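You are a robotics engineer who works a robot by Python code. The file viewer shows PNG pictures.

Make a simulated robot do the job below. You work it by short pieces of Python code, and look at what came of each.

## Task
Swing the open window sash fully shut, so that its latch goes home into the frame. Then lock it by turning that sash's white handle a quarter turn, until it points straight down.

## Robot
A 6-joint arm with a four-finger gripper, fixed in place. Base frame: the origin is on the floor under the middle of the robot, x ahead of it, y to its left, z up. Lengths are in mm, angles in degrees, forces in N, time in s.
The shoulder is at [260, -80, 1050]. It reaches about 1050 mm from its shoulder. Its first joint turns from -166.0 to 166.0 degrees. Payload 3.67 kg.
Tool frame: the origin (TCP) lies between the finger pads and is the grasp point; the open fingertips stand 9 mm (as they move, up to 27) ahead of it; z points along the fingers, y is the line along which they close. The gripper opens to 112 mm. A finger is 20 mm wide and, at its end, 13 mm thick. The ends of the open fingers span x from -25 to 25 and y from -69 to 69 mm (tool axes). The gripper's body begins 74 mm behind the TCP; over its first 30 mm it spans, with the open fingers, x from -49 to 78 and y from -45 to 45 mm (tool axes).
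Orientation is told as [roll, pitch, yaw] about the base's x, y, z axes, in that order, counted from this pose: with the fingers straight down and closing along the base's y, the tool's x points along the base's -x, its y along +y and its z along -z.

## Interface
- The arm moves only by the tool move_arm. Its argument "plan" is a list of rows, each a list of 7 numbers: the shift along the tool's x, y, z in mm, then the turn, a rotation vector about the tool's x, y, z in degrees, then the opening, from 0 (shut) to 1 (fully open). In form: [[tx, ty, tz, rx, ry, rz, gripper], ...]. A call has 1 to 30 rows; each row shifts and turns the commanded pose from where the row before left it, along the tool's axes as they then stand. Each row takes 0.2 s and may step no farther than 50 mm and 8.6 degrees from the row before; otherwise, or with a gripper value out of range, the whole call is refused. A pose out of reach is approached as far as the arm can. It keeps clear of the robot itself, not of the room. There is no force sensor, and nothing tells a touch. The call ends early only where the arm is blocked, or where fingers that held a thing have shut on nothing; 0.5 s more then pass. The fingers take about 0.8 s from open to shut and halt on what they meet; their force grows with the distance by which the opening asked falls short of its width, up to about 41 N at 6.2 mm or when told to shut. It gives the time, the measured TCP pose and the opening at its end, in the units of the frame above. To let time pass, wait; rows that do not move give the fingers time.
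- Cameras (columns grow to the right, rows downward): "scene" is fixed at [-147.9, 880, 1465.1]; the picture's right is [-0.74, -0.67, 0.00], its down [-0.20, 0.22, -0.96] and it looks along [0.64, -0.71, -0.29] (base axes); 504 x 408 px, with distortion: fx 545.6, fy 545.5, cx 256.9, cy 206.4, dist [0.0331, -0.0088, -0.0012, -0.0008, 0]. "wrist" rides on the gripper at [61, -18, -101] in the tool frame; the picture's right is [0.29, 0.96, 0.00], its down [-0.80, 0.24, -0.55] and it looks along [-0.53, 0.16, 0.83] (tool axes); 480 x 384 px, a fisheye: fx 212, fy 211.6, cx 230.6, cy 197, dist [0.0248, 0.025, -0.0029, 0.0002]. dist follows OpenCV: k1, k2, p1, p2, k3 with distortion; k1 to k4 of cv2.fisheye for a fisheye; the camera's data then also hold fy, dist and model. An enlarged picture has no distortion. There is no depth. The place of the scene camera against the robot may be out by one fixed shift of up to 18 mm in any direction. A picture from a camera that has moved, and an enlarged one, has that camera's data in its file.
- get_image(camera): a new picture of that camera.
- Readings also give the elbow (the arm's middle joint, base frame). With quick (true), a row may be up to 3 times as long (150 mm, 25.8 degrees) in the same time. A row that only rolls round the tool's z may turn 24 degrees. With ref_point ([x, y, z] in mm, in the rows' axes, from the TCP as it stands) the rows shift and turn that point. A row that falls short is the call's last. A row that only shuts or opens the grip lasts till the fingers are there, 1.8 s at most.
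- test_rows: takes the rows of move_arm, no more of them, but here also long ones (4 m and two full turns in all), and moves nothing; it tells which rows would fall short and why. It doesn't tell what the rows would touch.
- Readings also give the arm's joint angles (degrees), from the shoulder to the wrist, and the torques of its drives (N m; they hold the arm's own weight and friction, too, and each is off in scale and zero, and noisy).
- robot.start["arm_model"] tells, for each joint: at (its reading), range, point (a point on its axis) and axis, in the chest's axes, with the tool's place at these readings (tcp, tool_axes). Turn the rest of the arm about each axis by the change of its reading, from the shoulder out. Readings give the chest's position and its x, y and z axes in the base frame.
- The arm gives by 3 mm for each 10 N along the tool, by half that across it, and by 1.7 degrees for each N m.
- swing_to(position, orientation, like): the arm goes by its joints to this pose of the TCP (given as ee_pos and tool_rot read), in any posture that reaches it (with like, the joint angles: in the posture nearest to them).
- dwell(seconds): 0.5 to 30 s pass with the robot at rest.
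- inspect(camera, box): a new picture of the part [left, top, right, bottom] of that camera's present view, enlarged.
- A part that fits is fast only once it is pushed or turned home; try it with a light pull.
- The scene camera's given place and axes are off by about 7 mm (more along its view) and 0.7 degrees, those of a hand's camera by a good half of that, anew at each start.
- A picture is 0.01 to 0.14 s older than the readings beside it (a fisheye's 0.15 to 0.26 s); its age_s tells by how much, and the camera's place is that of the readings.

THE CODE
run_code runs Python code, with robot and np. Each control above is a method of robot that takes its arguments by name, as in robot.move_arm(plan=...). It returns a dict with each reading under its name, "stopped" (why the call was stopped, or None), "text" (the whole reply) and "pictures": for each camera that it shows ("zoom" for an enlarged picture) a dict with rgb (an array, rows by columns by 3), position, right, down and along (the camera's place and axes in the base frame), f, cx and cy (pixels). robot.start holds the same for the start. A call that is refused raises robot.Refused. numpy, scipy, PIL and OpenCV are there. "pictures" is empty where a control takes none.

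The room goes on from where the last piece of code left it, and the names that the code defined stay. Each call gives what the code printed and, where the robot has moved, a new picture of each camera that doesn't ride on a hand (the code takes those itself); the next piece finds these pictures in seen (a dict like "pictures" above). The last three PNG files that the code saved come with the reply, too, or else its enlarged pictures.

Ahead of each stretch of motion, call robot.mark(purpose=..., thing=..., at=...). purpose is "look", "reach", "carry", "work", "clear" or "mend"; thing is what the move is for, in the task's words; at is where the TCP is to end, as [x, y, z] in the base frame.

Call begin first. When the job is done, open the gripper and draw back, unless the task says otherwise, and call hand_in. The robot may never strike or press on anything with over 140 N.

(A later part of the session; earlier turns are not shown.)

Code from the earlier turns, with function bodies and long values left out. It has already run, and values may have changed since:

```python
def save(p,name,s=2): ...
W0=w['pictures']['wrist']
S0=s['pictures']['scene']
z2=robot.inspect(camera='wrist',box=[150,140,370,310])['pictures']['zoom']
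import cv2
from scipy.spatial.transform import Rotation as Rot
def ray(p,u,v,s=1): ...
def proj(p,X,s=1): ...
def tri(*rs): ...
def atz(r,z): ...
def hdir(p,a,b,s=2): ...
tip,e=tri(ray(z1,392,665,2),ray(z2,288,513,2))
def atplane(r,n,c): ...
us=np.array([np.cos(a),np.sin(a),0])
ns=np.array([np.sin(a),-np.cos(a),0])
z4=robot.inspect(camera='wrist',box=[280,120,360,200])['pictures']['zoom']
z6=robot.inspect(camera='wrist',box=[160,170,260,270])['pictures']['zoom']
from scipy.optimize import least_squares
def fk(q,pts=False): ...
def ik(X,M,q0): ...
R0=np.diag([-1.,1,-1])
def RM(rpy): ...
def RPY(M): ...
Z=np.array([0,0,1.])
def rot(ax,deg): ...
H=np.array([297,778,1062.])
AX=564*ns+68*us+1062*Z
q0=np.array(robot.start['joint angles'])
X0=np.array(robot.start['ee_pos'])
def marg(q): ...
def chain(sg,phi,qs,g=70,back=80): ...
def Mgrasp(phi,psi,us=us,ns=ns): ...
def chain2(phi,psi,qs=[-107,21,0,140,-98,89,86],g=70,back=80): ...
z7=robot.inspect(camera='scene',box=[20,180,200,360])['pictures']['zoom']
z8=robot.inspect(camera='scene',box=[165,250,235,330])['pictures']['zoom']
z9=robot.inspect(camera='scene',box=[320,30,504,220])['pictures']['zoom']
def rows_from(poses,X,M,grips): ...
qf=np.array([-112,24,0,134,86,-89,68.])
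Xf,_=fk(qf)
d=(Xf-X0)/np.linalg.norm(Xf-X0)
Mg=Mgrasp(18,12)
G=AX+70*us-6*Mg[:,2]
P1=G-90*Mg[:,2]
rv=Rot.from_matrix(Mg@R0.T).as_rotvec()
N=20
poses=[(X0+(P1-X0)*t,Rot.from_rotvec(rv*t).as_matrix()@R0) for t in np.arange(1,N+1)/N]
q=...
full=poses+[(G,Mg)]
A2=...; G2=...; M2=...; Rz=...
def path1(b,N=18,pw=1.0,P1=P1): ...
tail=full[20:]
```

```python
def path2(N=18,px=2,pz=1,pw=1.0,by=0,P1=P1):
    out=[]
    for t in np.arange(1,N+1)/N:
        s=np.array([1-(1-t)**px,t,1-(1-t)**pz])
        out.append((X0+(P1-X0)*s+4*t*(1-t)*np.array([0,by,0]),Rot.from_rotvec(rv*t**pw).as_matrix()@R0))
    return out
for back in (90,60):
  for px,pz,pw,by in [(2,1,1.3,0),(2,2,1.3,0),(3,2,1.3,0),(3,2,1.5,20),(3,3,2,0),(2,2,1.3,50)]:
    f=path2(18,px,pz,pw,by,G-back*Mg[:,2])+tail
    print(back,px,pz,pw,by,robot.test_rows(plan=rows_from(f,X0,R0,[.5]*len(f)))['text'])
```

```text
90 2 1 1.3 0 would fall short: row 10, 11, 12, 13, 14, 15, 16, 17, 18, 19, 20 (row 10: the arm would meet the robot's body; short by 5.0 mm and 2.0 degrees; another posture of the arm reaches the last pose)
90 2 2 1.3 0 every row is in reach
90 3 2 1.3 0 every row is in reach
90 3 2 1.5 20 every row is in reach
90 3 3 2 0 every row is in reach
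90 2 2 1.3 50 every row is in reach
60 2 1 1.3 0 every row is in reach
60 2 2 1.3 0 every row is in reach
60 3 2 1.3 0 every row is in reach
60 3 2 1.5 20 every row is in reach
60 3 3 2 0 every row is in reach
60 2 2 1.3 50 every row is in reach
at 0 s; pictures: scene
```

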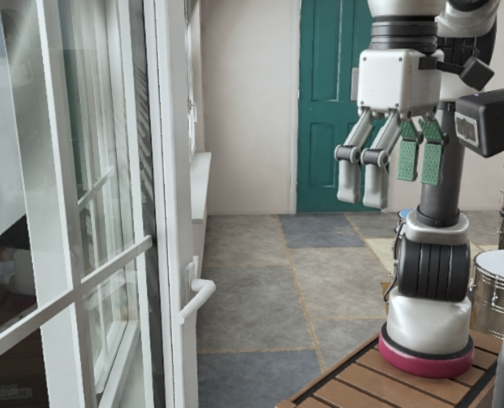

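```python
N=21
tt=np.cumsum([.5,.8]+[1]*(N-5)+[.9,.7,.4]);tt/=tt[-1]
poses=[]
for t in tt:
    s_=np.array([1-(1-t)**2.4,t,1-(1-t)**2])
    poses.append((X0+(P1-X0)*s_+4*t*(1-t)*np.array([0,10,0]),Rot.from_rotvec(rv*t**1.3).as_matrix()@R0))
grips=[1-0.5*min(1,max(0,(i-3)/10)) for i in range(N)]
rows=rows_from(poses,X0,R0,grips)
print(max(np.linalg.norm(r[:3]) for r in rows),max(np.linalg.norm(r[3:6]) for r in rows))
q=q0;mx=0
for x,m in poses:
    q,e=ik(x,m,q);mx=max(mx,(fk(q,True)[2]@ns).max())
print('max arm ns',mx)
tr=robot.test_rows(plan=rows)['text'];print(tr)
if tr.startswith('every') and mx<480:
    robot.mark(purpose='reach',thing="the open sash's white handle",at=[float(v) for v in G])
    r=robot.move_arm(plan=rows);print(r['text']);CX,CM=poses[-1];print(CX,RPY(CM))
    W1=robot.get_image(camera='wrist')['pictures']['wrist'];save(W1,'w.png')
```

```text
32.41006329550977 7.902522289203821
max arm ns 379.5843848322438
every row is in reach
t: 5.2
ee_pos: [359.6, 344.2, 1090.3]
tool_rot: [-72.4, 3.8, 103.6]
width: 56.4
joint angles: [-110.5, 12.9, 0.0, 141.2, -75.1, 77.7, 59.9]
joint torques: [-0.29, -18.33, 0.63, -8.13, -0.75, 1.76, -0.01]
elbow: [212.5, 45.8, 1457.1]
joints allow a turn about the tool's z of: [110.0, -230.0]
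chest position: [260.4, 1.1, 1048.6]
chest axes: [[1.0, 0.0, -0.0009], [0.0, 1.0, -0.0005], [0.0009, 0.0005, 1.0]]
[ 361.7  345.7 1091. ] [-72.4   3.7 103.9]
at 5 s; pictures: scene, w.png
```

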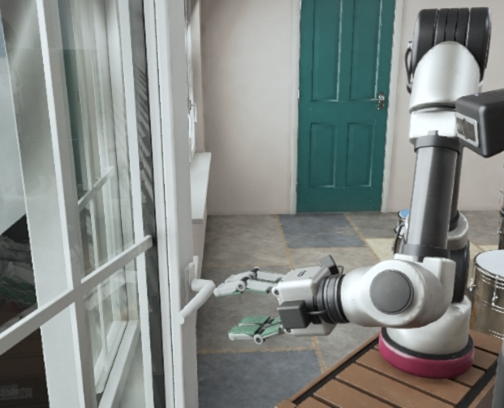

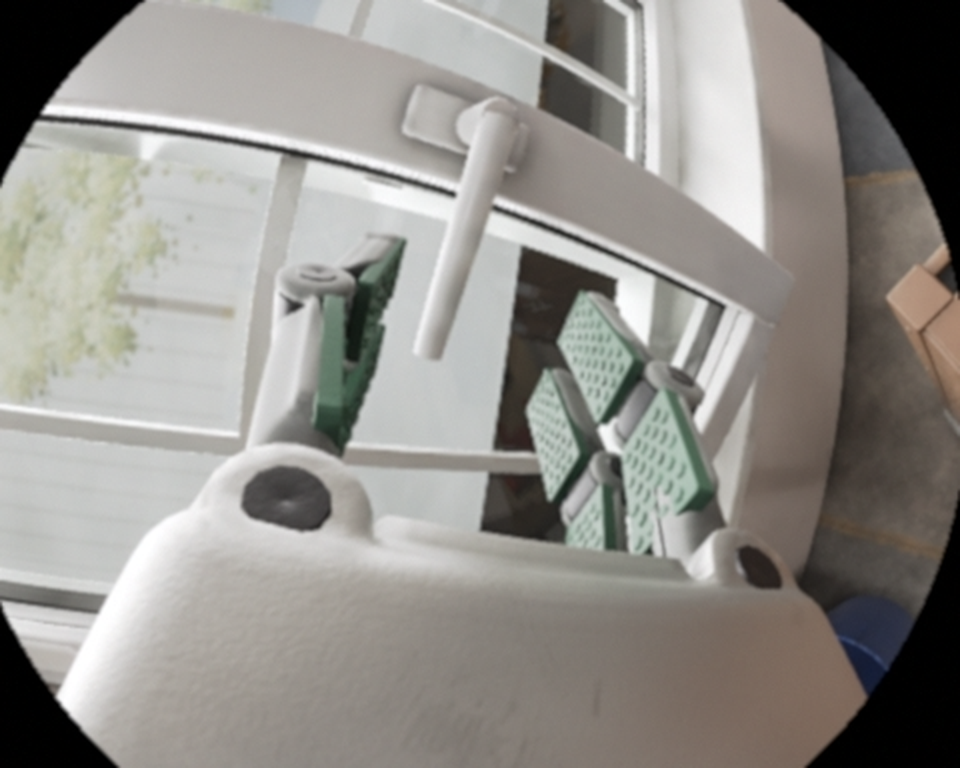

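```python
r1=robot.inspect(camera='wrist',box=[190,25,290,125]);y1=r1['pictures']['zoom'];print(r1['text'])
y2=robot.inspect(camera='wrist',box=[170,110,270,210])['pictures']['zoom']
y3=robot.inspect(camera='wrist',box=[310,80,420,190])['pictures']['zoom']
y4=robot.inspect(camera='scene',box=[170,240,310,360])['pictures']['zoom']
for p in (y1,y2,y3):print({k:v for k,v in p.items() if k!='rgb'})
save(y1,'a.png');save(y2,'b.png');save(y3,'c.png')
print(proj(y1,[AX,AX+30*ns],2),proj(y2,tip,2))
```

```text
3.27 times; it has an f, cx and cy of its own
{'position': array([ 285.1,  267.3, 1142.5]), 'right': array([-0.2, -0.4, -0.9]), 'down': array([-0.8,  0.6, -0.1]), 'along': array([ 0.6,  0.7, -0.4]), 'f': 692.7, 'cx': 198.9, 'cy': 724.5, 'age_s': 0.224}
{'position': array([ 285.1,  267.3, 1142.5]), 'right': array([-0.2, -0.4, -0.9]), 'down': array([-0.8,  0.6, -0.1]), 'along': array([ 0.6,  0.7, -0.4]), 'f': 944.6, 'cx': 292.4, 'cy': 420.3, 'age_s': 0.224}
{'position': array([ 285.1,  267.3, 1142.5]), 'right': array([-0.2, -0.4, -0.9]), 'down': array([-0.8,  0.6, -0.1]), 'along': array([ 0.6,  0.7, -0.4]), 'f': 509.7, 'cx': -199.8, 'cy': 458.9, 'age_s': 0.224}
[[541.7 512.8]
 [451.1 540.3]] [[444.5 737.1]]
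at 5 s; pictures: a.png, b.png, c.png
```

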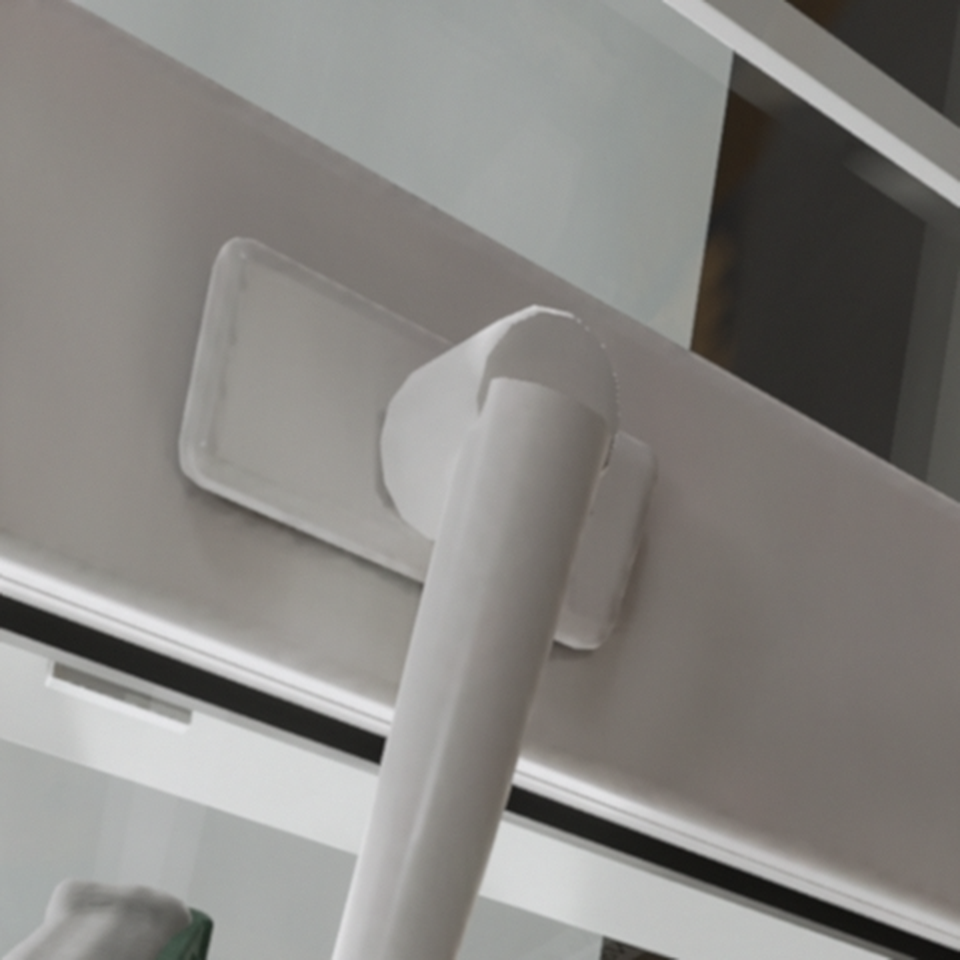

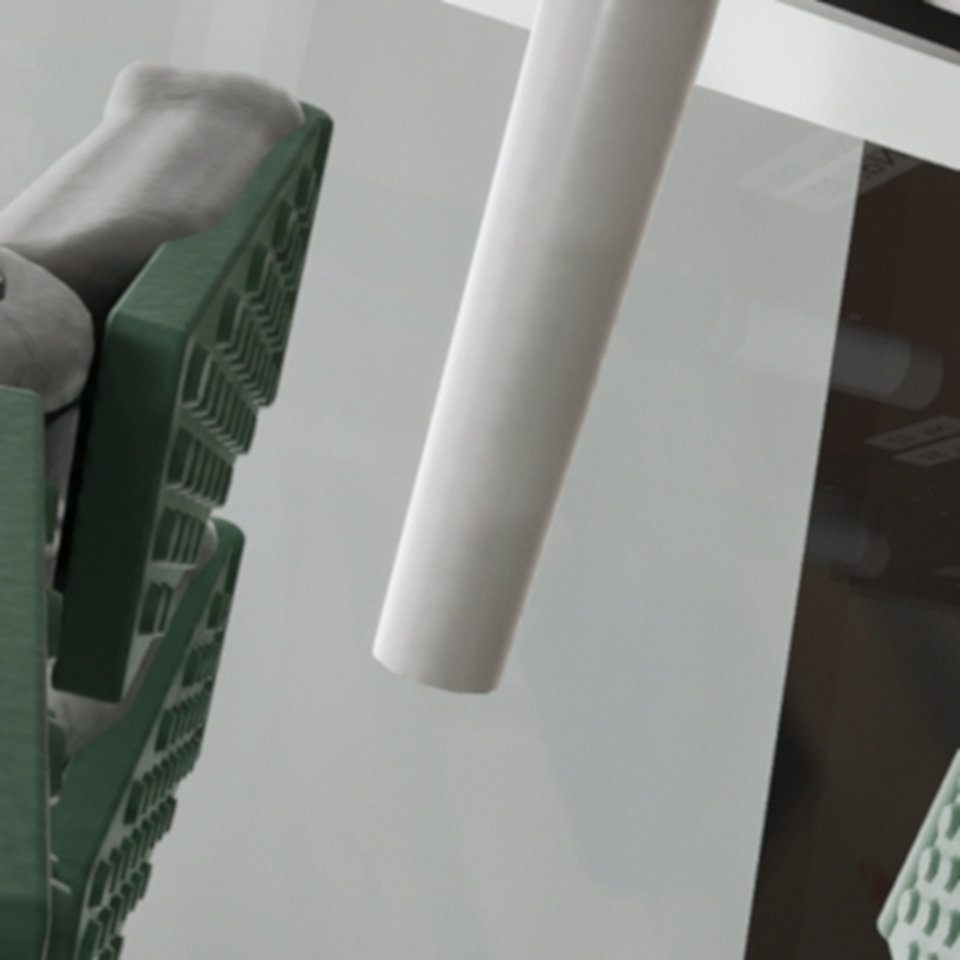

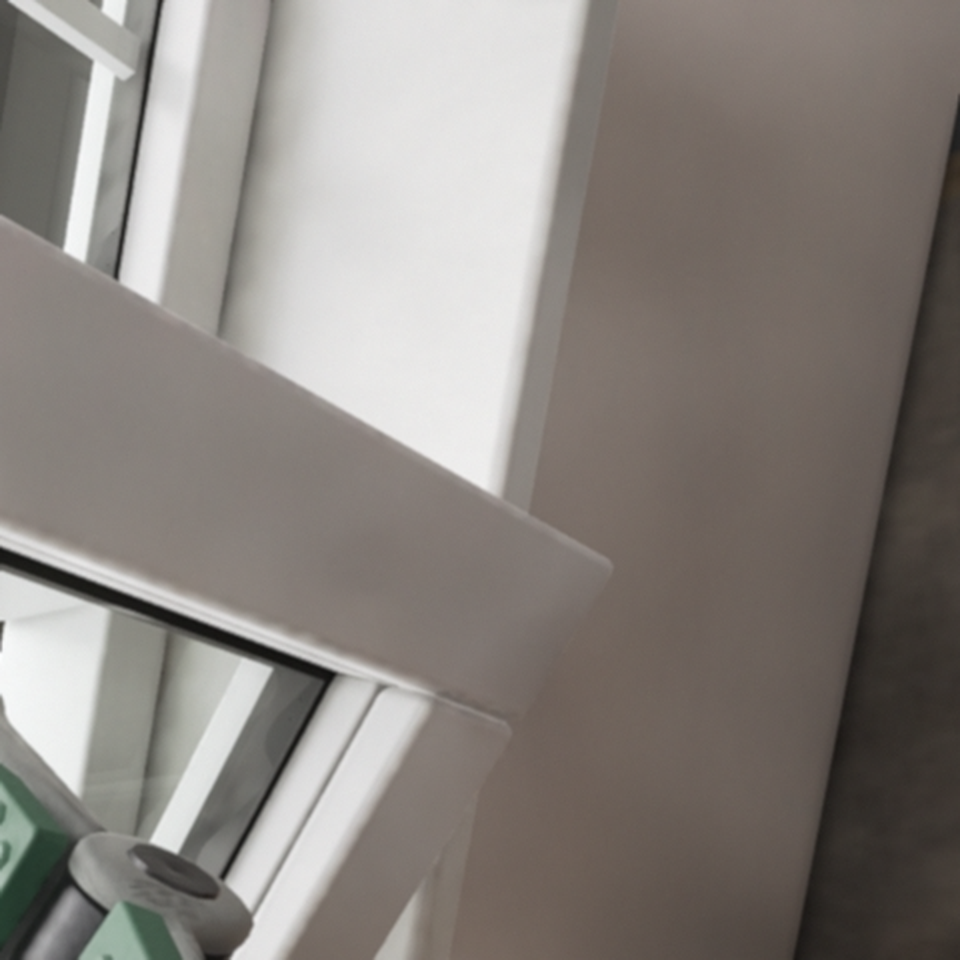

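```python
X1=np.array(r['ee_pos']);M1=RM(r['tool_rot'])
y5=robot.inspect(camera='wrist',box=[250,130,350,260])['pictures']['zoom']
y4=robot.inspect(camera='scene',box=[200,260,300,350])['pictures']['zoom']
save(y5,'a.png');save(y4,'b.png')
pts=[X1+M1@np.array([x,y,24.]) for y in(-28.2,28.2) for x in (25,5,-5,-25)]
print(proj(y5,pts,2),proj(y2,pts,2),proj(y4,pts,2))
pts=[X0+R0@np.array([x,y,9.]) for y in(-56,56) for x in (25,5,-5,-25)]
print(proj(z2,pts,2),proj(W0,pts,2),proj(z9,pts,2))
```

```text
[[-241.7    7.6]
 [-283.6  212.2]
 [-302.1  302.6]
 [-335.1  463.9]
 [ 340.5  182.5]
 [ 257.4  360.8]
 [ 220.3  440.2]
 [ 153.8  582.8]] [[ 283.4  166.6]
 [ 225.6  449.3]
 [ 200.   574.2]
 [ 154.4  797.1]
 [1088.1  408.2]
 [ 973.2  654.6]
 [ 922.   764.4]
 [ 830.   961.5]] [[371.1 167.9]
 [310.1 219.2]
 [278.7 245.7]
 [213.9 300.2]
 [470.5 465.7]
 [412.2 522.2]
 [382.2 551.3]
 [320.4 611.3]]
[[-16.4  60.6]
 [-22.1 192.9]
 [-24.6 250.2]
 [-29.  350.7]
 [704.2 269.3]
 [640.9 366.8]
 [613.  409.8]
 [563.1 486.6]] [[284.2 249.5]
 [277.1 315.6]
 [274.8 345.3]
 [272.  398.3]
 [658.6 355.6]
 [629.  407. ]
 [614.9 430.3]
 [588.6 472. ]] [[665.8 664.6]
 [595.9 652. ]
 [562.1 645.9]
 [496.3 634. ]
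 [452.4 755.8]
 [377.5 739.3]
 [341.4 731.4]
 [271.5 716. ]]
at 5 s; pictures: a.png, b.png
```

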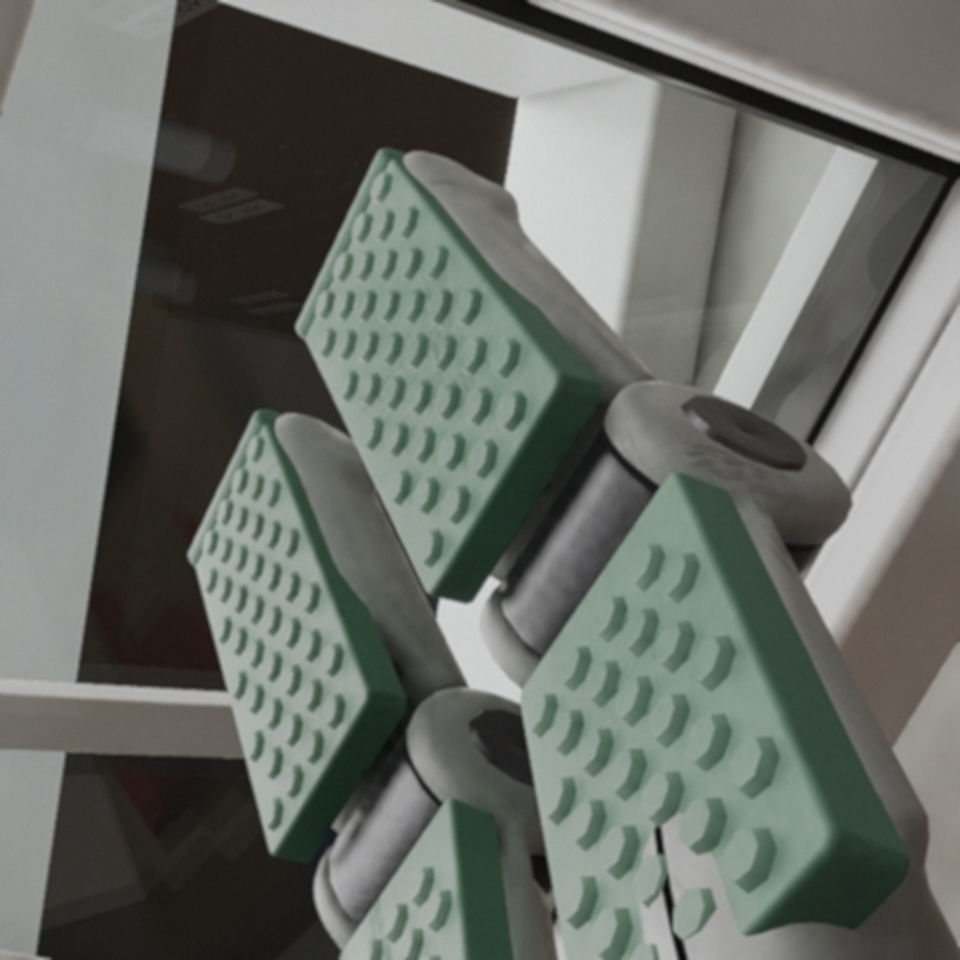

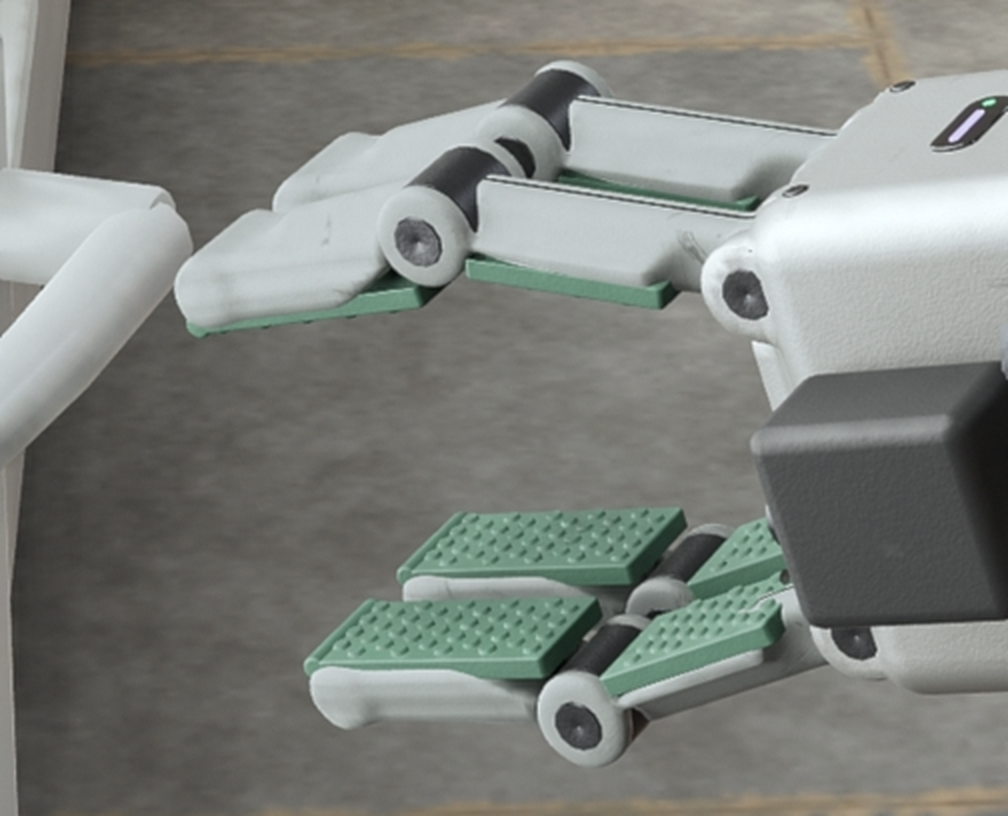

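```python
def corr(p,c):
    B=np.stack([p['right'],p['down'],p['along']],1)
    B2=B@Rot.from_rotvec(np.radians(c[3:])).as_matrix()
    q=dict(p);q['position']=np.array(p['position'])+B@c[:3];q['right'],q['down'],q['along']=B2.T
    return q
known=[]  # (cam,pic,uv,pose,x,y,ztype)
for uv,x in zip([(735,238),(673,333),(642,380),(591,459)],(25,5,-5,-25)):known.append(('w',z2,uv,0,x,56))
for uv,x in zip([(299,232),(289,329)],(25,-5)):known.append(('w',W0,uv,0,x,-56))
for uv,x in zip([(683,666),(615,657),(578,646),(512,638)],(25,5,-5,-25)):known.append(('s',z9,uv,0,x,-56))
for uv,x in zip([(380,150),(296,328),(257,411),(188,556)],(25,5,-5,-25)):known.append(('w',y5,uv,1,x,28.2))
for uv,x in zip([(332,117),(274,402),(244,530),(199,755)],(25,5,-5,-25)):known.append(('w',y2,uv,1,x,-28.2))
for uv,x in zip([(456,513),(398,572),(366,601),(305,662)],(25,5,-5,-25)):known.append(('s',y4,uv,1,x,28.2))
known.append(('s',y4,(192,335),1,-25,-28.2))
obs={'tip':[('s',z8,(300,707)),('w',z6,(578,683)),('w',y2,(436,670))],
'necktop':[('s',z8,(618,376)),('w',y1,(548,394))],
'neckroot':[('s',z8,(448,355)),('w',y1,(445,455))],
'roseA':[('s',z8,(388,197)),('w',y1,(197,465))],
'roseB':[('s',z8,(445,136)),('w',y1,(243,247))],
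'corner':[('w',z6,(307,128)),('w',y3,(613,565))],
'joint':[('w',z6,(440,110)),('w',y3,(512,728))],
'glass':[('w',z6,(446,250)),('w',y3,(332,676))],
'frame':[('w',z6,(505,472)),('w',y5,(660,72))],
'frameout':[('w',z6,(577,563)),('w',y5,(517,98))]}
names=list(obs);init=np.concatenate([tri(*[ray(p,*uv,2) for c,p,uv in obs[n]])[0] for n in names])
PO=[(X0,R0),(X1,M1)]
def ang(p,uv,X):
    o,d=ray(p,*uv,2);e=(X-o)-d*((X-o)@d);D=np.linalg.norm(X-o)
    return np.array([e@p['right'],e@p['down'],e@p['along']])/(0.5+0.0015*D)
def f(v):
    C={'s':v[:6],'w':v[6:12]};res=[v[:3]/12,v[3:6]/.7,v[6:9]/4,v[9:12]/.4,[(v[12]-9)/1,(v[13]-24)/2]]
    for c,p,uv,k,x,y in known:res.append(ang(corr(p,C[c]),uv,PO[k][0]+PO[k][1]@[x,y,v[12+k]]))
    for i,n in enumerate(names):
        for c,p,uv in obs[n]:res.append(ang(corr(p,C[c]),uv,v[14+3*i:17+3*i]))
    return np.concatenate(res)
sol=least_squares(f,np.r_[np.zeros(12),9,24,init]);v=sol.x
np.set_printoptions(precision=2)
print(v[:14],np.sqrt((sol.fun**2).mean()),abs(sol.fun).max())
cs,cw=v[:6],v[6:12];PT={n:v[14+3*i:17+3*i] for i,n in enumerate(names)}
nw=np.array([1,1,0])/2**.5;uw=np.array([-1,1,0])/2**.5
for n,X in PT.items():print(n,X,'ns %.1f us %.1f nw %.1f uw %.1f'%(ns@X,us@X,nw@X,uw@X))
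print('sash',hdir(corr(z2,cw),(235,345),(620,295))[1],hdir(corr(z2,cw),(180,294),(660,228))[1],hdir(corr(z7,cs),(0,717),(668,252))[1],hdir(corr(y3,cw),(332,676),(222,880))[1])
print('wall',hdir(corr(z2,cw),(0,415),(675,88))[1],hdir(corr(z2,cw),(290,463),(618,332))[1],hdir(corr(y3,cw),(587,0),(502,490))[1],hdir(corr(y3,cw),(958,100),(795,958))[1])
```

```text
[-2.35  6.52 21.99  0.69  0.36 -0.02 -3.91  4.63  1.04  0.19 -0.1   0.44
  9.72 22.15] 0.4694095693150197 1.8325752773784616
tip [ 428.32  406.31 1070.28] ns 560.9 us 184.3 nw 590.2 uw -15.6
necktop [ 478.74  295.66 1069.28] ns 559.2 us 62.7 nw 547.6 uw -129.5
neckroot [ 503.78  310.08 1070.1 ] ns 588.0 us 65.0 nw 575.5 uw -137.0
roseA [ 502.22  322.92 1102.17] ns 592.1 us 77.3 nw 583.5 uw -126.8
roseB [ 513.41  300.72 1101.83] ns 592.7 us 52.5 nw 575.7 uw -150.4
corner [528.66 289.99 673.44] ns 601.9 us 36.3 nw 578.9 uw -168.8
joint [502.15 345.19 675.75] ns 601.5 us 97.5 nw 599.2 uw -111.0
glass [533.43 360.77 735.55] ns 636.4 us 98.2 nw 632.3 uw -122.1
frame [695.22 420.69 674.83] ns 808.3 us 83.2 nw 789.1 uw -194.1
frameout [742.57 469.73 679.95] ns 872.1 us 107.3 nw 857.2 uw -192.9
sash 114.91937932747592 114.9964265715703 115.78679211657011 114.68079877625172
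wall 134.51326607489543 133.91490299074616 134.8728734693201 134.82913024381693
at 5 s; pictures: none, as the robot has not moved
```

```python
a=np.radians(115.0); us=np.array([np.cos(a),np.sin(a),0]); ns=np.array([np.sin(a),-np.cos(a),0])
for n,X in PT.items():print(n,'ns %.1f us %.1f'%(ns@X,us@X))
z4c=corr(z4,cw)
for c in (596,601,606):
    for uv in [(408,590),(447,630),(520,700),(262,614)]:
        X=atplane(ray(z4c,*uv,2),ns,c);print(c,uv,X,'us %.1f nw %.1f'%(us@X,nw@X))
for zz in (640,650,660):
    for uv in [(482,557),(438,380)]:
        X=atz(ray(z4c,*uv,2),zz);print(zz,uv,X,nw@X)
    X=atz(ray(corr(y3,cw),245,170,2),zz);print(' frame foot',X,nw@X, nw@atz(ray(corr(z6,cw),600,365,2),zz))
# lever centre line
for p,uv in [(y2,(627,0)),(y2,(530,350)),(y1,(450,760))]:
    X=atplane(ray(corr(p,cw),*uv,2),ns,560);print(X,us@X)
```

```text
tip ns 559.9 us 187.2
necktop ns 558.8 us 65.6
neckroot ns 587.6 us 68.1
roseA ns 591.6 us 80.4
roseB ns 592.4 us 55.6
corner ns 601.7 us 39.4
joint ns 601.0 us 100.6
glass ns 635.9 us 101.5
frame ns 807.9 us 87.5
frameout ns 871.5 us 111.9
596 (408, 590) [301.36 763.99 687.45] us 565.1 nw 753.3
596 (447, 630) [300.81 765.18 724.06] us 566.4 nw 753.8
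596 (520, 700) [299.31 768.38 782.16] us 569.9 nw 755.0
596 (262, 614) [325.98 711.19 690.77] us 506.8 nw 733.4
601 (408, 590) [304.26 769.6  678.04] us 568.9 nw 759.3
601 (447, 630) [303.7  770.8  715.12] us 570.2 nw 759.8
601 (520, 700) [302.18 774.05 773.98] us 573.8 nw 761.0
601 (262, 614) [329.2  716.12 681.4 ] us 509.9 nw 739.2
606 (408, 590) [307.16 775.21 668.63] us 572.8 nw 765.4
606 (447, 630) [306.59 776.43 706.18] us 574.1 nw 765.8
606 (520, 700) [305.06 779.72 765.8 ] us 577.7 nw 767.1
606 (262, 614) [332.42 721.04 672.04] us 513.0 nw 744.9
640 (482, 557) [293.79 814.47 640.  ] 783.6542450852435
640 (438, 380) [231.06 756.74 640.  ] 698.478697468203
 frame foot [853.14 243.31 640.  ] 775.3066087214934 777.2111484211612
650 (482, 557) [290.99 808.22 650.  ] 777.2586673022556
650 (438, 380) [229.07 751.24 650.  ] 693.1837258218078
 frame foot [841.85 243.88 650.  ] 767.7314352351049 770.898825890714
660 (482, 557) [288.19 801.97 660.  ] 770.8630895192679
660 (438, 380) [227.08 745.74 660.  ] 687.8887541754125
 frame foot [830.56 244.46 660.  ] 760.1562617487164 764.5865033602669
[ 458.52  341.78 1069.16] 115.97498291355315
[ 443.75  373.44 1069.46] 150.91562856610966
[ 462.4   333.45 1068.94] 106.78956312917943
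at 5 s; pictures: none, as the robot has not moved
```

```python
H=np.array([302,773,1069.5]);AX=559.5*ns+68*us+1069.5*Z
CX=X1.copy()
G=AX+72*us-5*CM[:,2]
def go(poses,grips):
    global CX,CM,r
    rows=rows_from(poses,CX,CM,grips)
    r=robot.move_arm(plan=rows);CX,CM=poses[-1]
    X=np.array(r['ee_pos']);M=RM(r['tool_rot'])
    print(r['text']);print('stopped',r['stopped'],'cmd',CX,'err',X-CX,'roterr',np.degrees(Rot.from_matrix(M@CM.T).as_rotvec()))
    return X,M
poses=[(CX+(G-CX)*t,CM) for t in (.2,.48,.74,.92,1,1)]
full=list(poses)
for an in (7,14,21.5):
    Rz=rot(Z,an);G2=H+Rz@(G-H);M2=Rz@CM;A2=H+Rz@(AX-H);full.append((G2,M2))
for an in (23,46,69,94):
    Rh=rot(Rz@ns,-an);full.append((A2+Rh@(G2-A2),Rh@M2))
tr=robot.test_rows(plan=rows_from(full,CX,CM,[.5]*len(full)))['text'];print(tr)
if tr.startswith('every'):
    robot.mark(purpose='reach',thing="the open sash's white handle",at=[float(v) for v in G])
    Xg,Mgm=go(poses,[.5,.5,.45,.4,.35,0]);rg=r
    W2=robot.get_image(camera='wrist')['pictures']['wrist'];save(W2,'w.png')
    g1=robot.inspect(camera='scene',box=[160,250,260,340])['pictures']['zoom'];save(g1,'a.png')
    g2=robot.inspect(camera='wrist',box=[160,60,340,240])['pictures']['zoom'];save(g2,'b.png')
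```

```text
every row is in reach
t: 7.3
ee_pos: [443.7, 361.2, 1070.3]
tool_rot: [-71.9, 3.6, 104.2]
width: 16.1
joint angles: [-95.3, 14.7, 0.0, 142.6, -89.9, 70.5, 62.4]
joint torques: [-0.23, -22.65, 0.46, -9.35, -1.11, 3.67, -0.15]
elbow: [245.4, 67.0, 1449.7]
joints allow a turn about the tool's z of: [110.0, -230.0]
chest position: [260.6, 1.4, 1048.5]
chest axes: [[1.0, 0.0, -0.0011], [0.0, 1.0, -0.0008], [0.0011, 0.0008, 1.0]]
stopped None cmd [ 443.26  362.29 1071.01] err [ 0.44 -1.09 -0.71] roterr [-0.03  0.47  0.3 ]
at 7 s; pictures: scene, w.png, a.png, b.png
```

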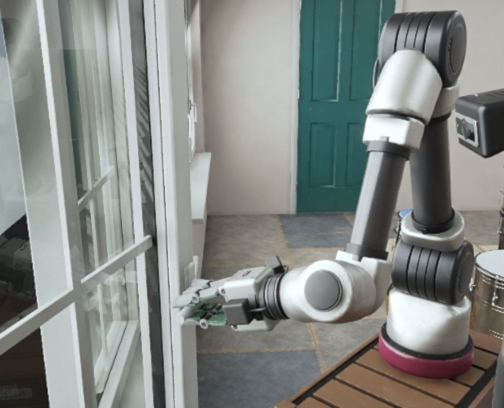

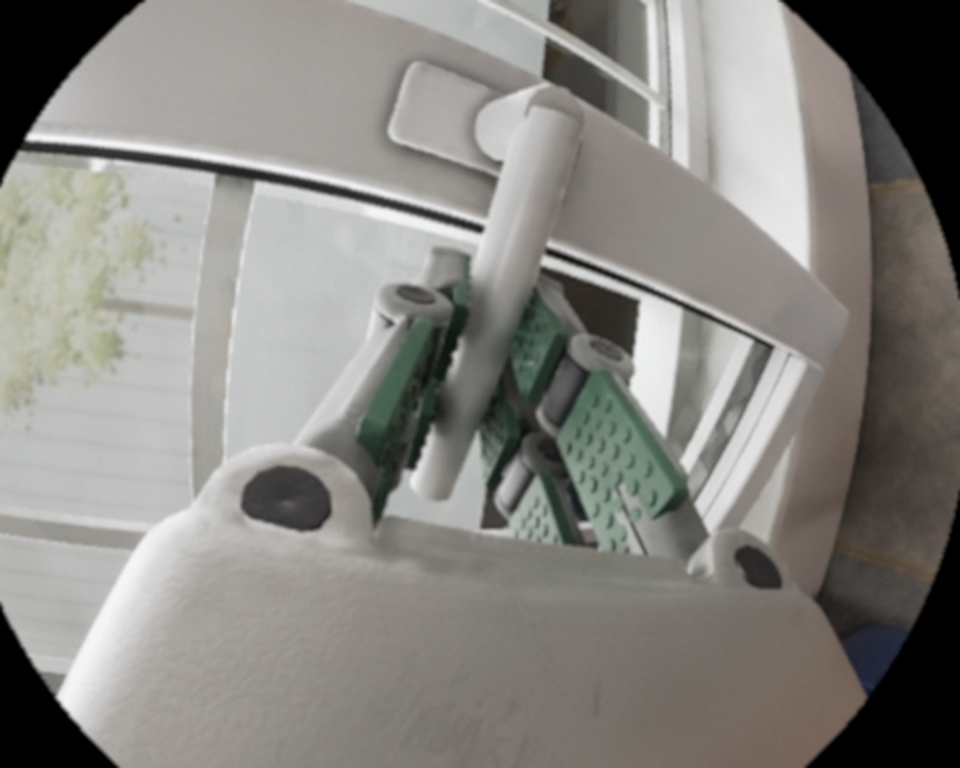

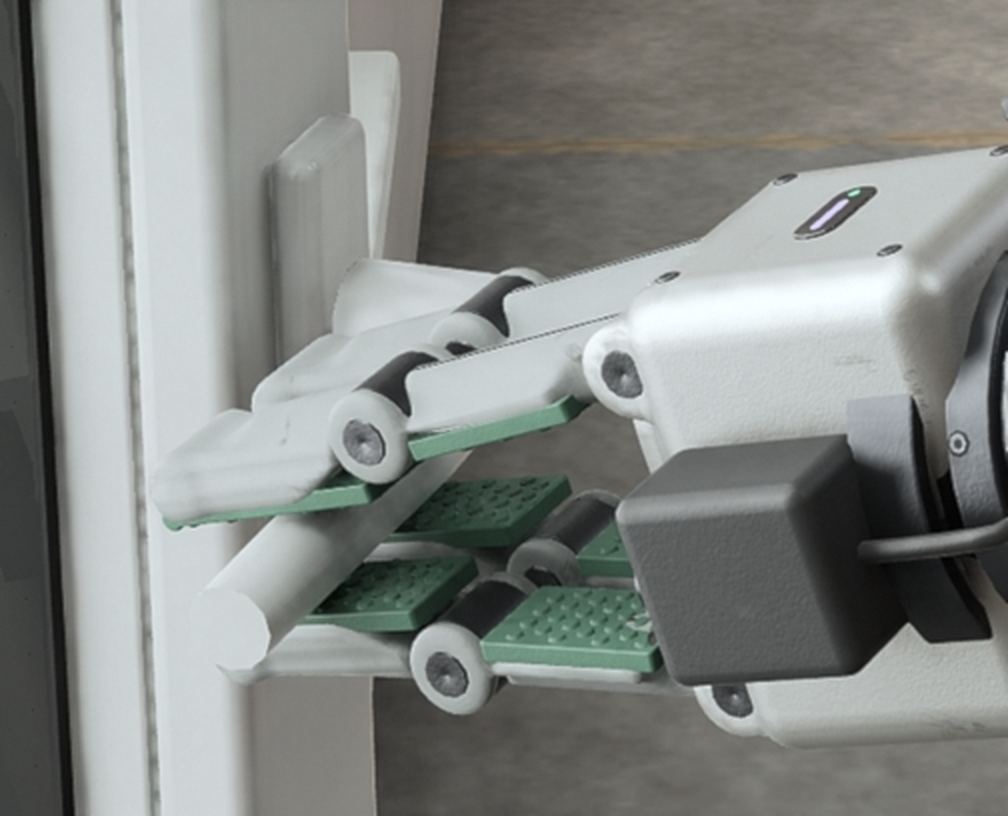

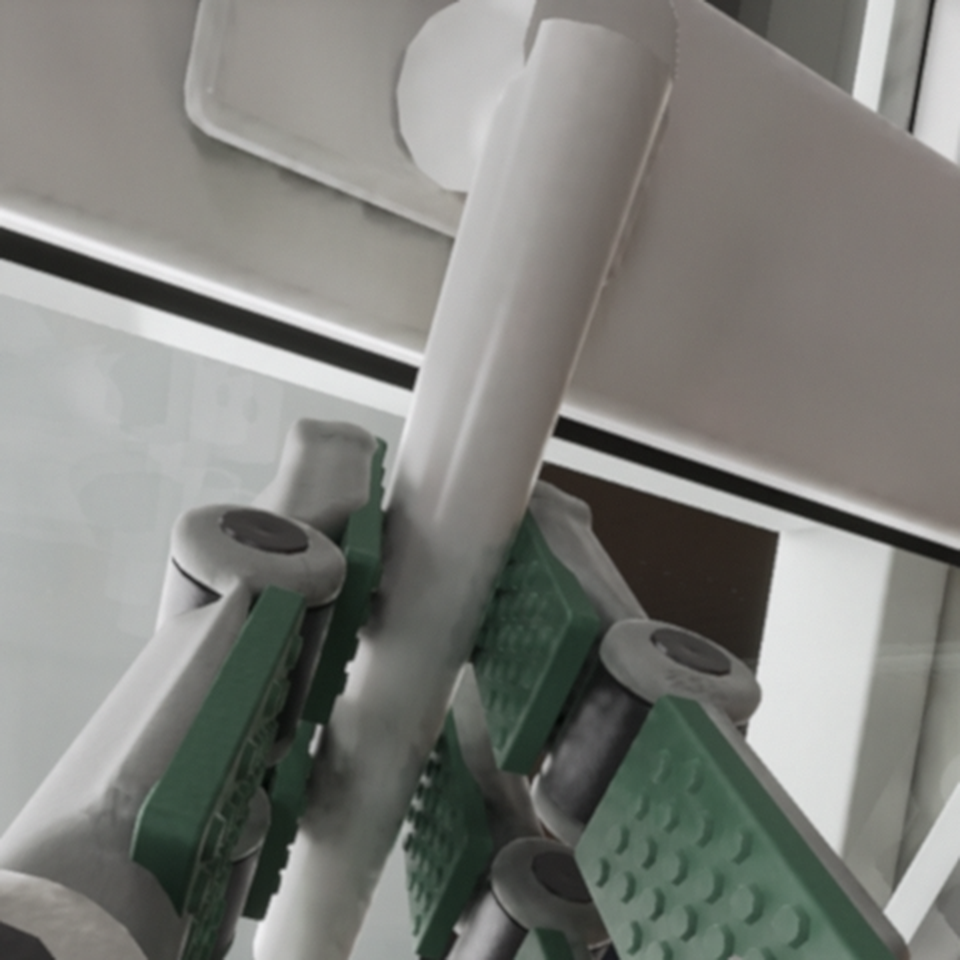

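```python
GX,GM=CX.copy(),CM.copy()
def sash(an):
    Rz=rot(Z,an);return (H+Rz@(GX-H),Rz@GM)
def sashang(X):
    a=(Xg-H)[:2];b=(X-H)[:2]
    return np.degrees(np.arctan2(a[0]*b[1]-a[1]*b[0],a@b)),np.linalg.norm(b)-np.linalg.norm(a)
g3=robot.inspect(camera='wrist',box=[180,10,320,150])['pictures']['zoom']
angs=[.8,2.3,4.3,6.5,8.7,10.9,13,14.9,16.4,17.5,18.3,18.9,19.3,19.7]
robot.mark(purpose='work',thing='the open window sash',at=[float(v) for v in sash(19.7)[0]])
X,M=go([sash(a) for a in angs],[0]*len(angs));print(sashang(X))
W3=robot.get_image(camera='wrist')['pictures']['wrist'];save(W3,'w.png')
h1=robot.inspect(camera='scene',box=[40,220,180,350])['pictures']['zoom'];save(h1,'a.png')
h2=robot.inspect(camera='wrist',box=[180,10,320,150])['pictures']['zoom'];save(h2,'b.png')
```

```text
t: 10.4
ee_pos: [576.1, 433.8, 1070.6]
tool_rot: [-72.2, 3.3, 123.9]
width: 16.1
joint angles: [-64.8, 17.1, 0.0, 136.5, -139.6, 50.8, 69.0]
joint torques: [-4.03, -23.93, 0.56, -11.71, -1.07, 2.62, -0.01]
elbow: [327.4, 67.3, 1444.1]
joints allow a turn about the tool's z of: [100.0, -240.0]
chest position: [261.0, 0.9, 1048.4]
chest axes: [[1.0, 0.0, -0.0015], [0.0, 1.0, -0.0004], [0.0015, 0.0004, 1.0]]
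stopped None cmd [ 573.44  433.95 1071.01] err [ 2.66 -0.15 -0.41] roterr [0.23 0.35 0.32]
(np.float64(19.95261612260699), np.float64(0.6072952339847575))
at 10 s; pictures: scene, w.png, a.png, b.png
```

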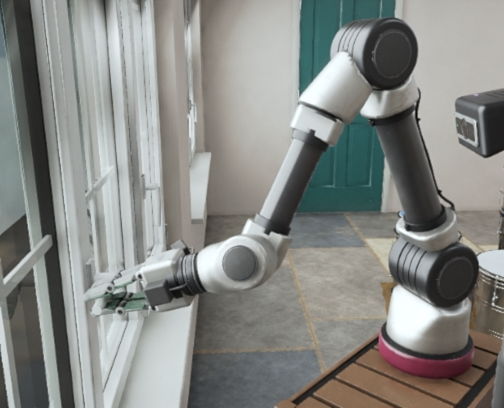

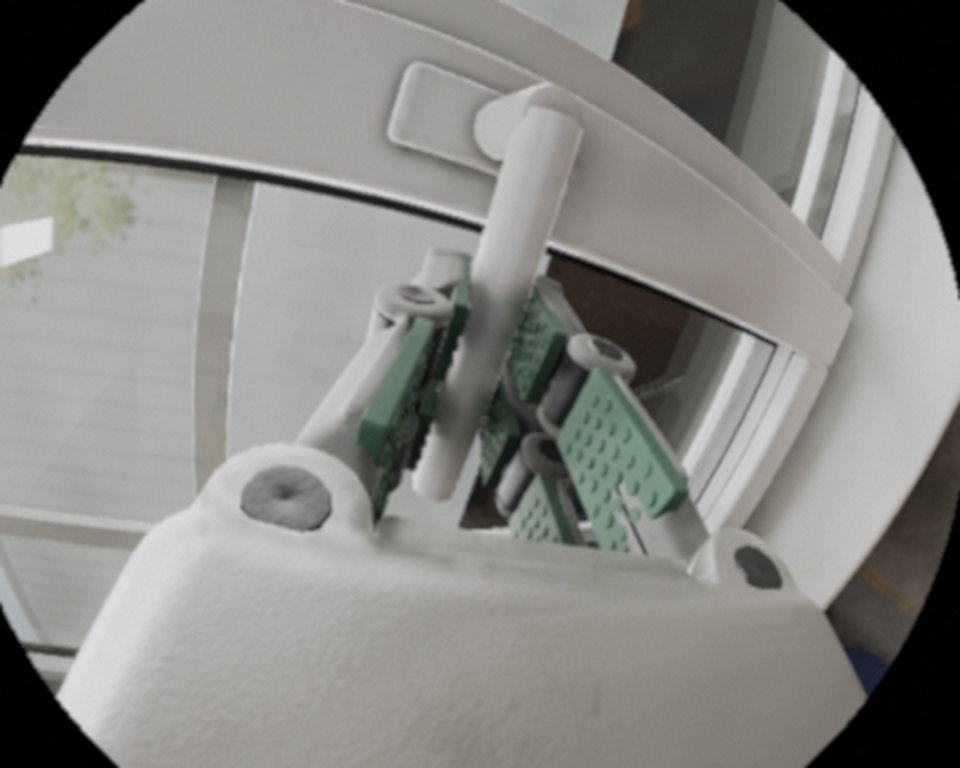

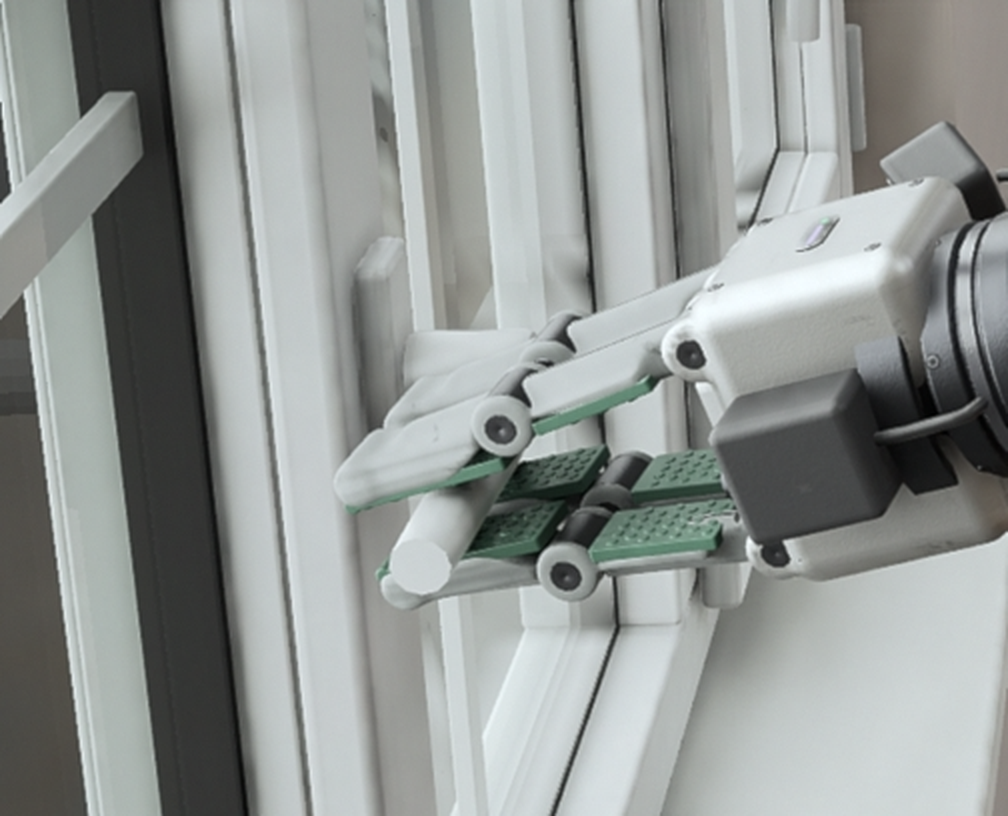

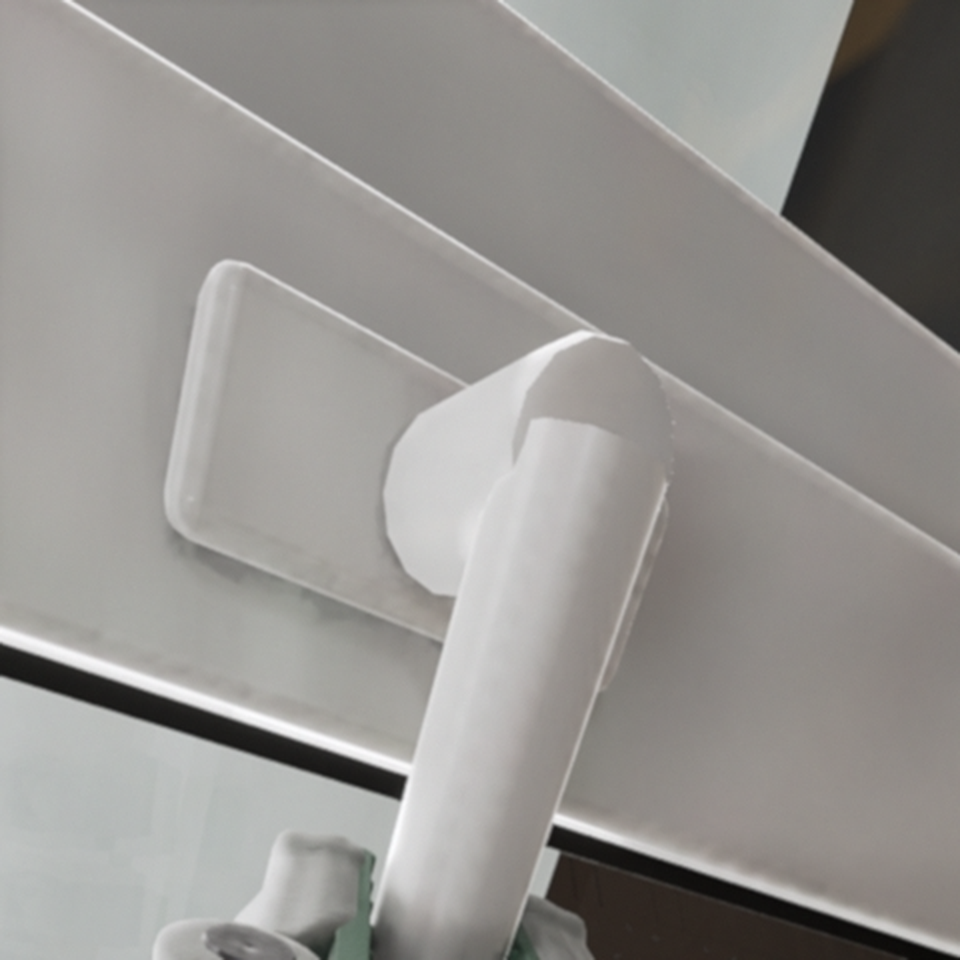

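```python
r3=r
h3=robot.inspect(camera='wrist',box=[380,100,460,200])['pictures']['zoom'];save(h3,'a.png')
h4=robot.inspect(camera='scene',box=[30,0,190,230])['pictures']['zoom'];save(h4,'b.png')
h5=robot.inspect(camera='wrist',box=[330,160,470,320])['pictures']['zoom'];save(h5,'c.png')
```

```text
at 10 s; pictures: a.png, b.png, c.png
```

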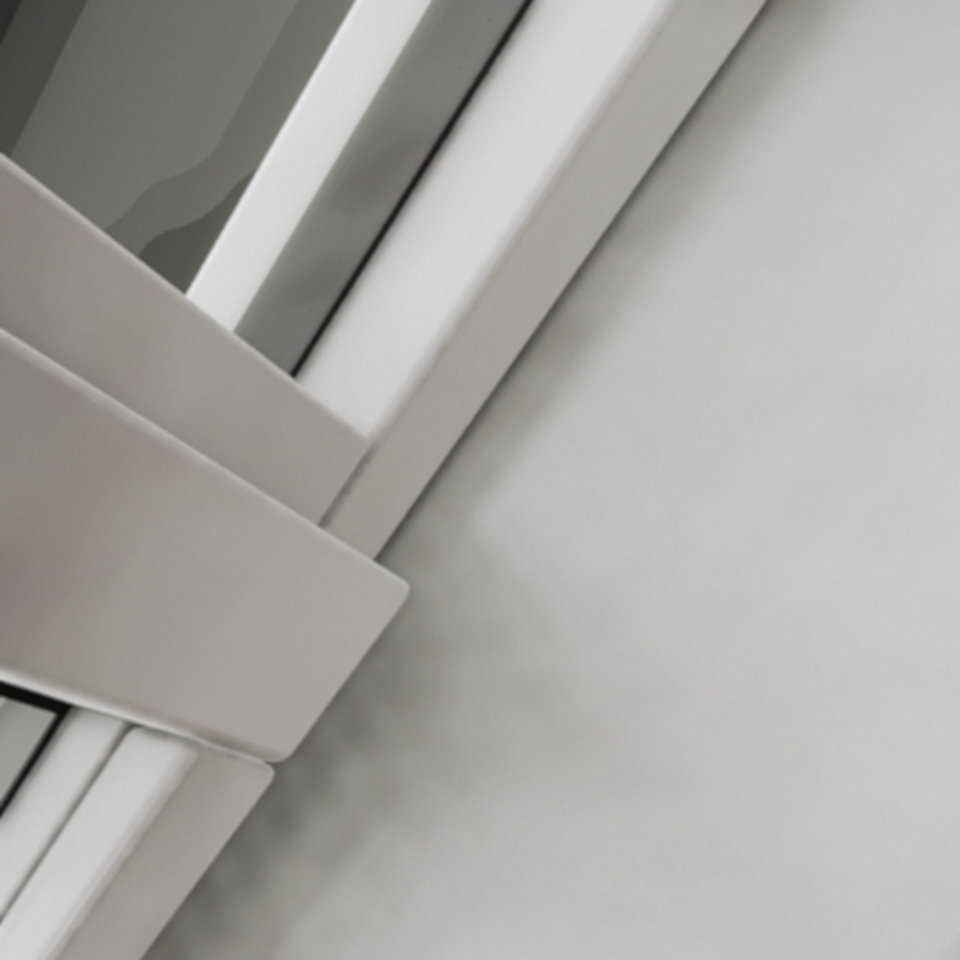

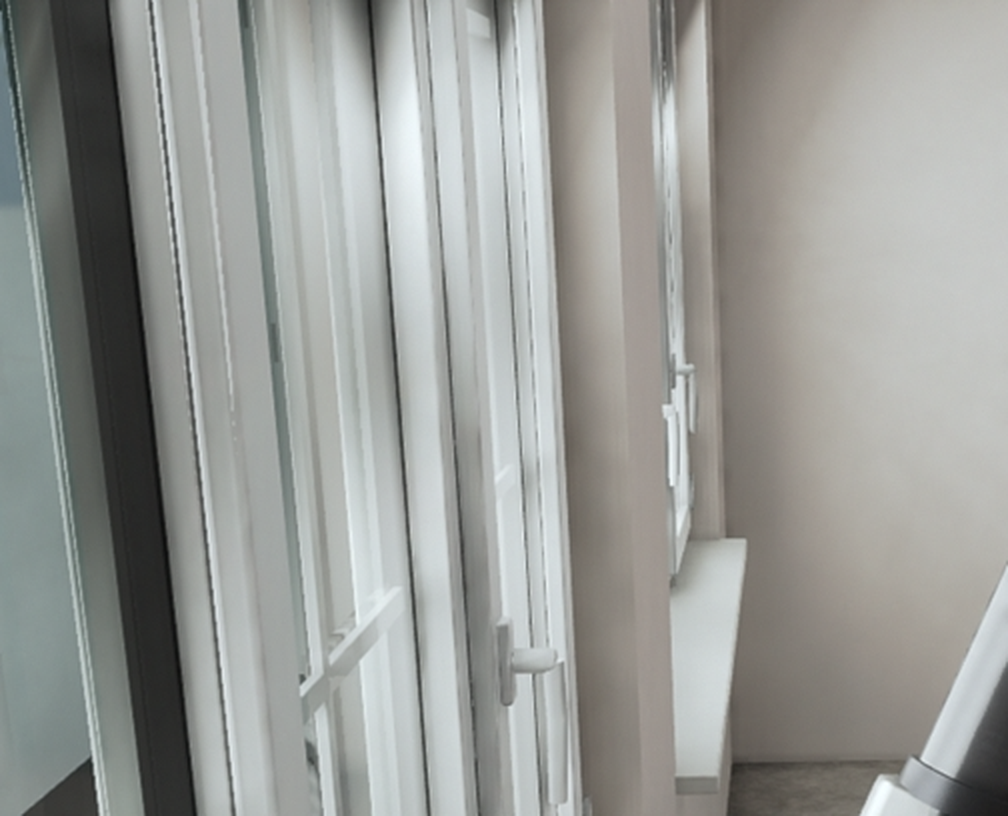

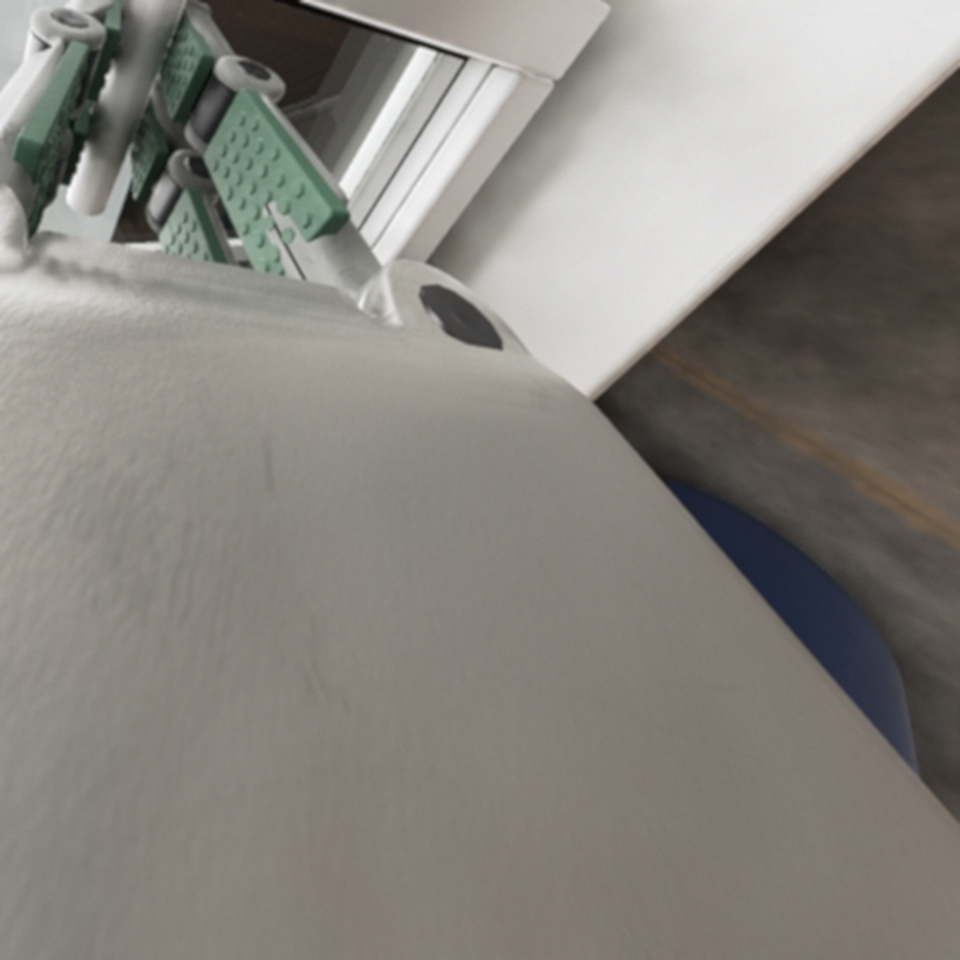

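```python
robot.mark(purpose='work',thing='the window sash, pressed home into the frame',at=[float(v) for v in sash(20.8)[0]])
X,M=go([sash(a) for a in (20.1,20.5,20.8)],[0]*3);print(sashang(X));r4=r
k3=robot.inspect(camera='wrist',box=[380,100,460,200])['pictures']['zoom'];save(k3,'a.png')
k1=robot.inspect(camera='scene',box=[40,220,180,350])['pictures']['zoom'];save(k1,'b.png')
k2=robot.inspect(camera='wrist',box=[180,10,320,150])['pictures']['zoom'];save(k2,'c.png')
def shift(p,q,box,m=25):
    l,t,rr,b=[v//2 for v in box]
    A=cv2.cvtColor(p['rgb'],cv2.COLOR_RGB2GRAY).astype(np.float32);B=cv2.cvtColor(q['rgb'],cv2.COLOR_RGB2GRAY).astype(np.float32)
    l0,t0=max(0,l-m),max(0,t-m)
    c=cv2.matchTemplate(B[t0:b+m,l0:rr+m],A[t:b,l:rr],cv2.TM_CCOEFF_NORMED);j,i=np.unravel_index(c.argmax(),c.shape)
    sp=lambda a,b,c:(a-c)/(2*(a-2*b+c))
    return round(l0+i-l+sp(*c[j,i-1:i+2]),2),round(t0+j-t+sp(*c[j-1:j+2,i]),2),round(float(c.max()),2)
print('sash shift px',shift(h1,k1,(60,70,260,220)),'mm/px',930/k1['f'])
```

```text
t: 11.2
ee_pos: [577.2, 433.0, 1070.3]
tool_rot: [-72.1, 3.4, 123.9]
width: 16.1
joint angles: [-64.7, 17.4, 0.0, 136.1, -139.4, 50.4, 68.6]
joint torques: [-0.05, -22.48, 0.49, -17.43, -0.77, 3.24, -0.29]
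elbow: [328.8, 69.1, 1443.5]
joints allow a turn about the tool's z of: [100.0, -240.0]
chest position: [260.2, -1.3, 1049.4]
chest axes: [[1.0, 0.0, -0.0009], [0.0, 1.0, 0.0002], [0.0009, -0.0002, 1.0]]
stopped None cmd [ 579.9   439.22 1071.01] err [-2.7  -6.22 -0.71] roterr [ 0.08  0.38 -0.79]
(np.float64(19.998822696434367), np.float64(1.9210435628405662))
sash shift px (np.float64(-4.1), np.float64(0.17), 1.0) mm/px 0.5415477784894893
at 11 s; pictures: scene, a.png, b.png, c.png
```

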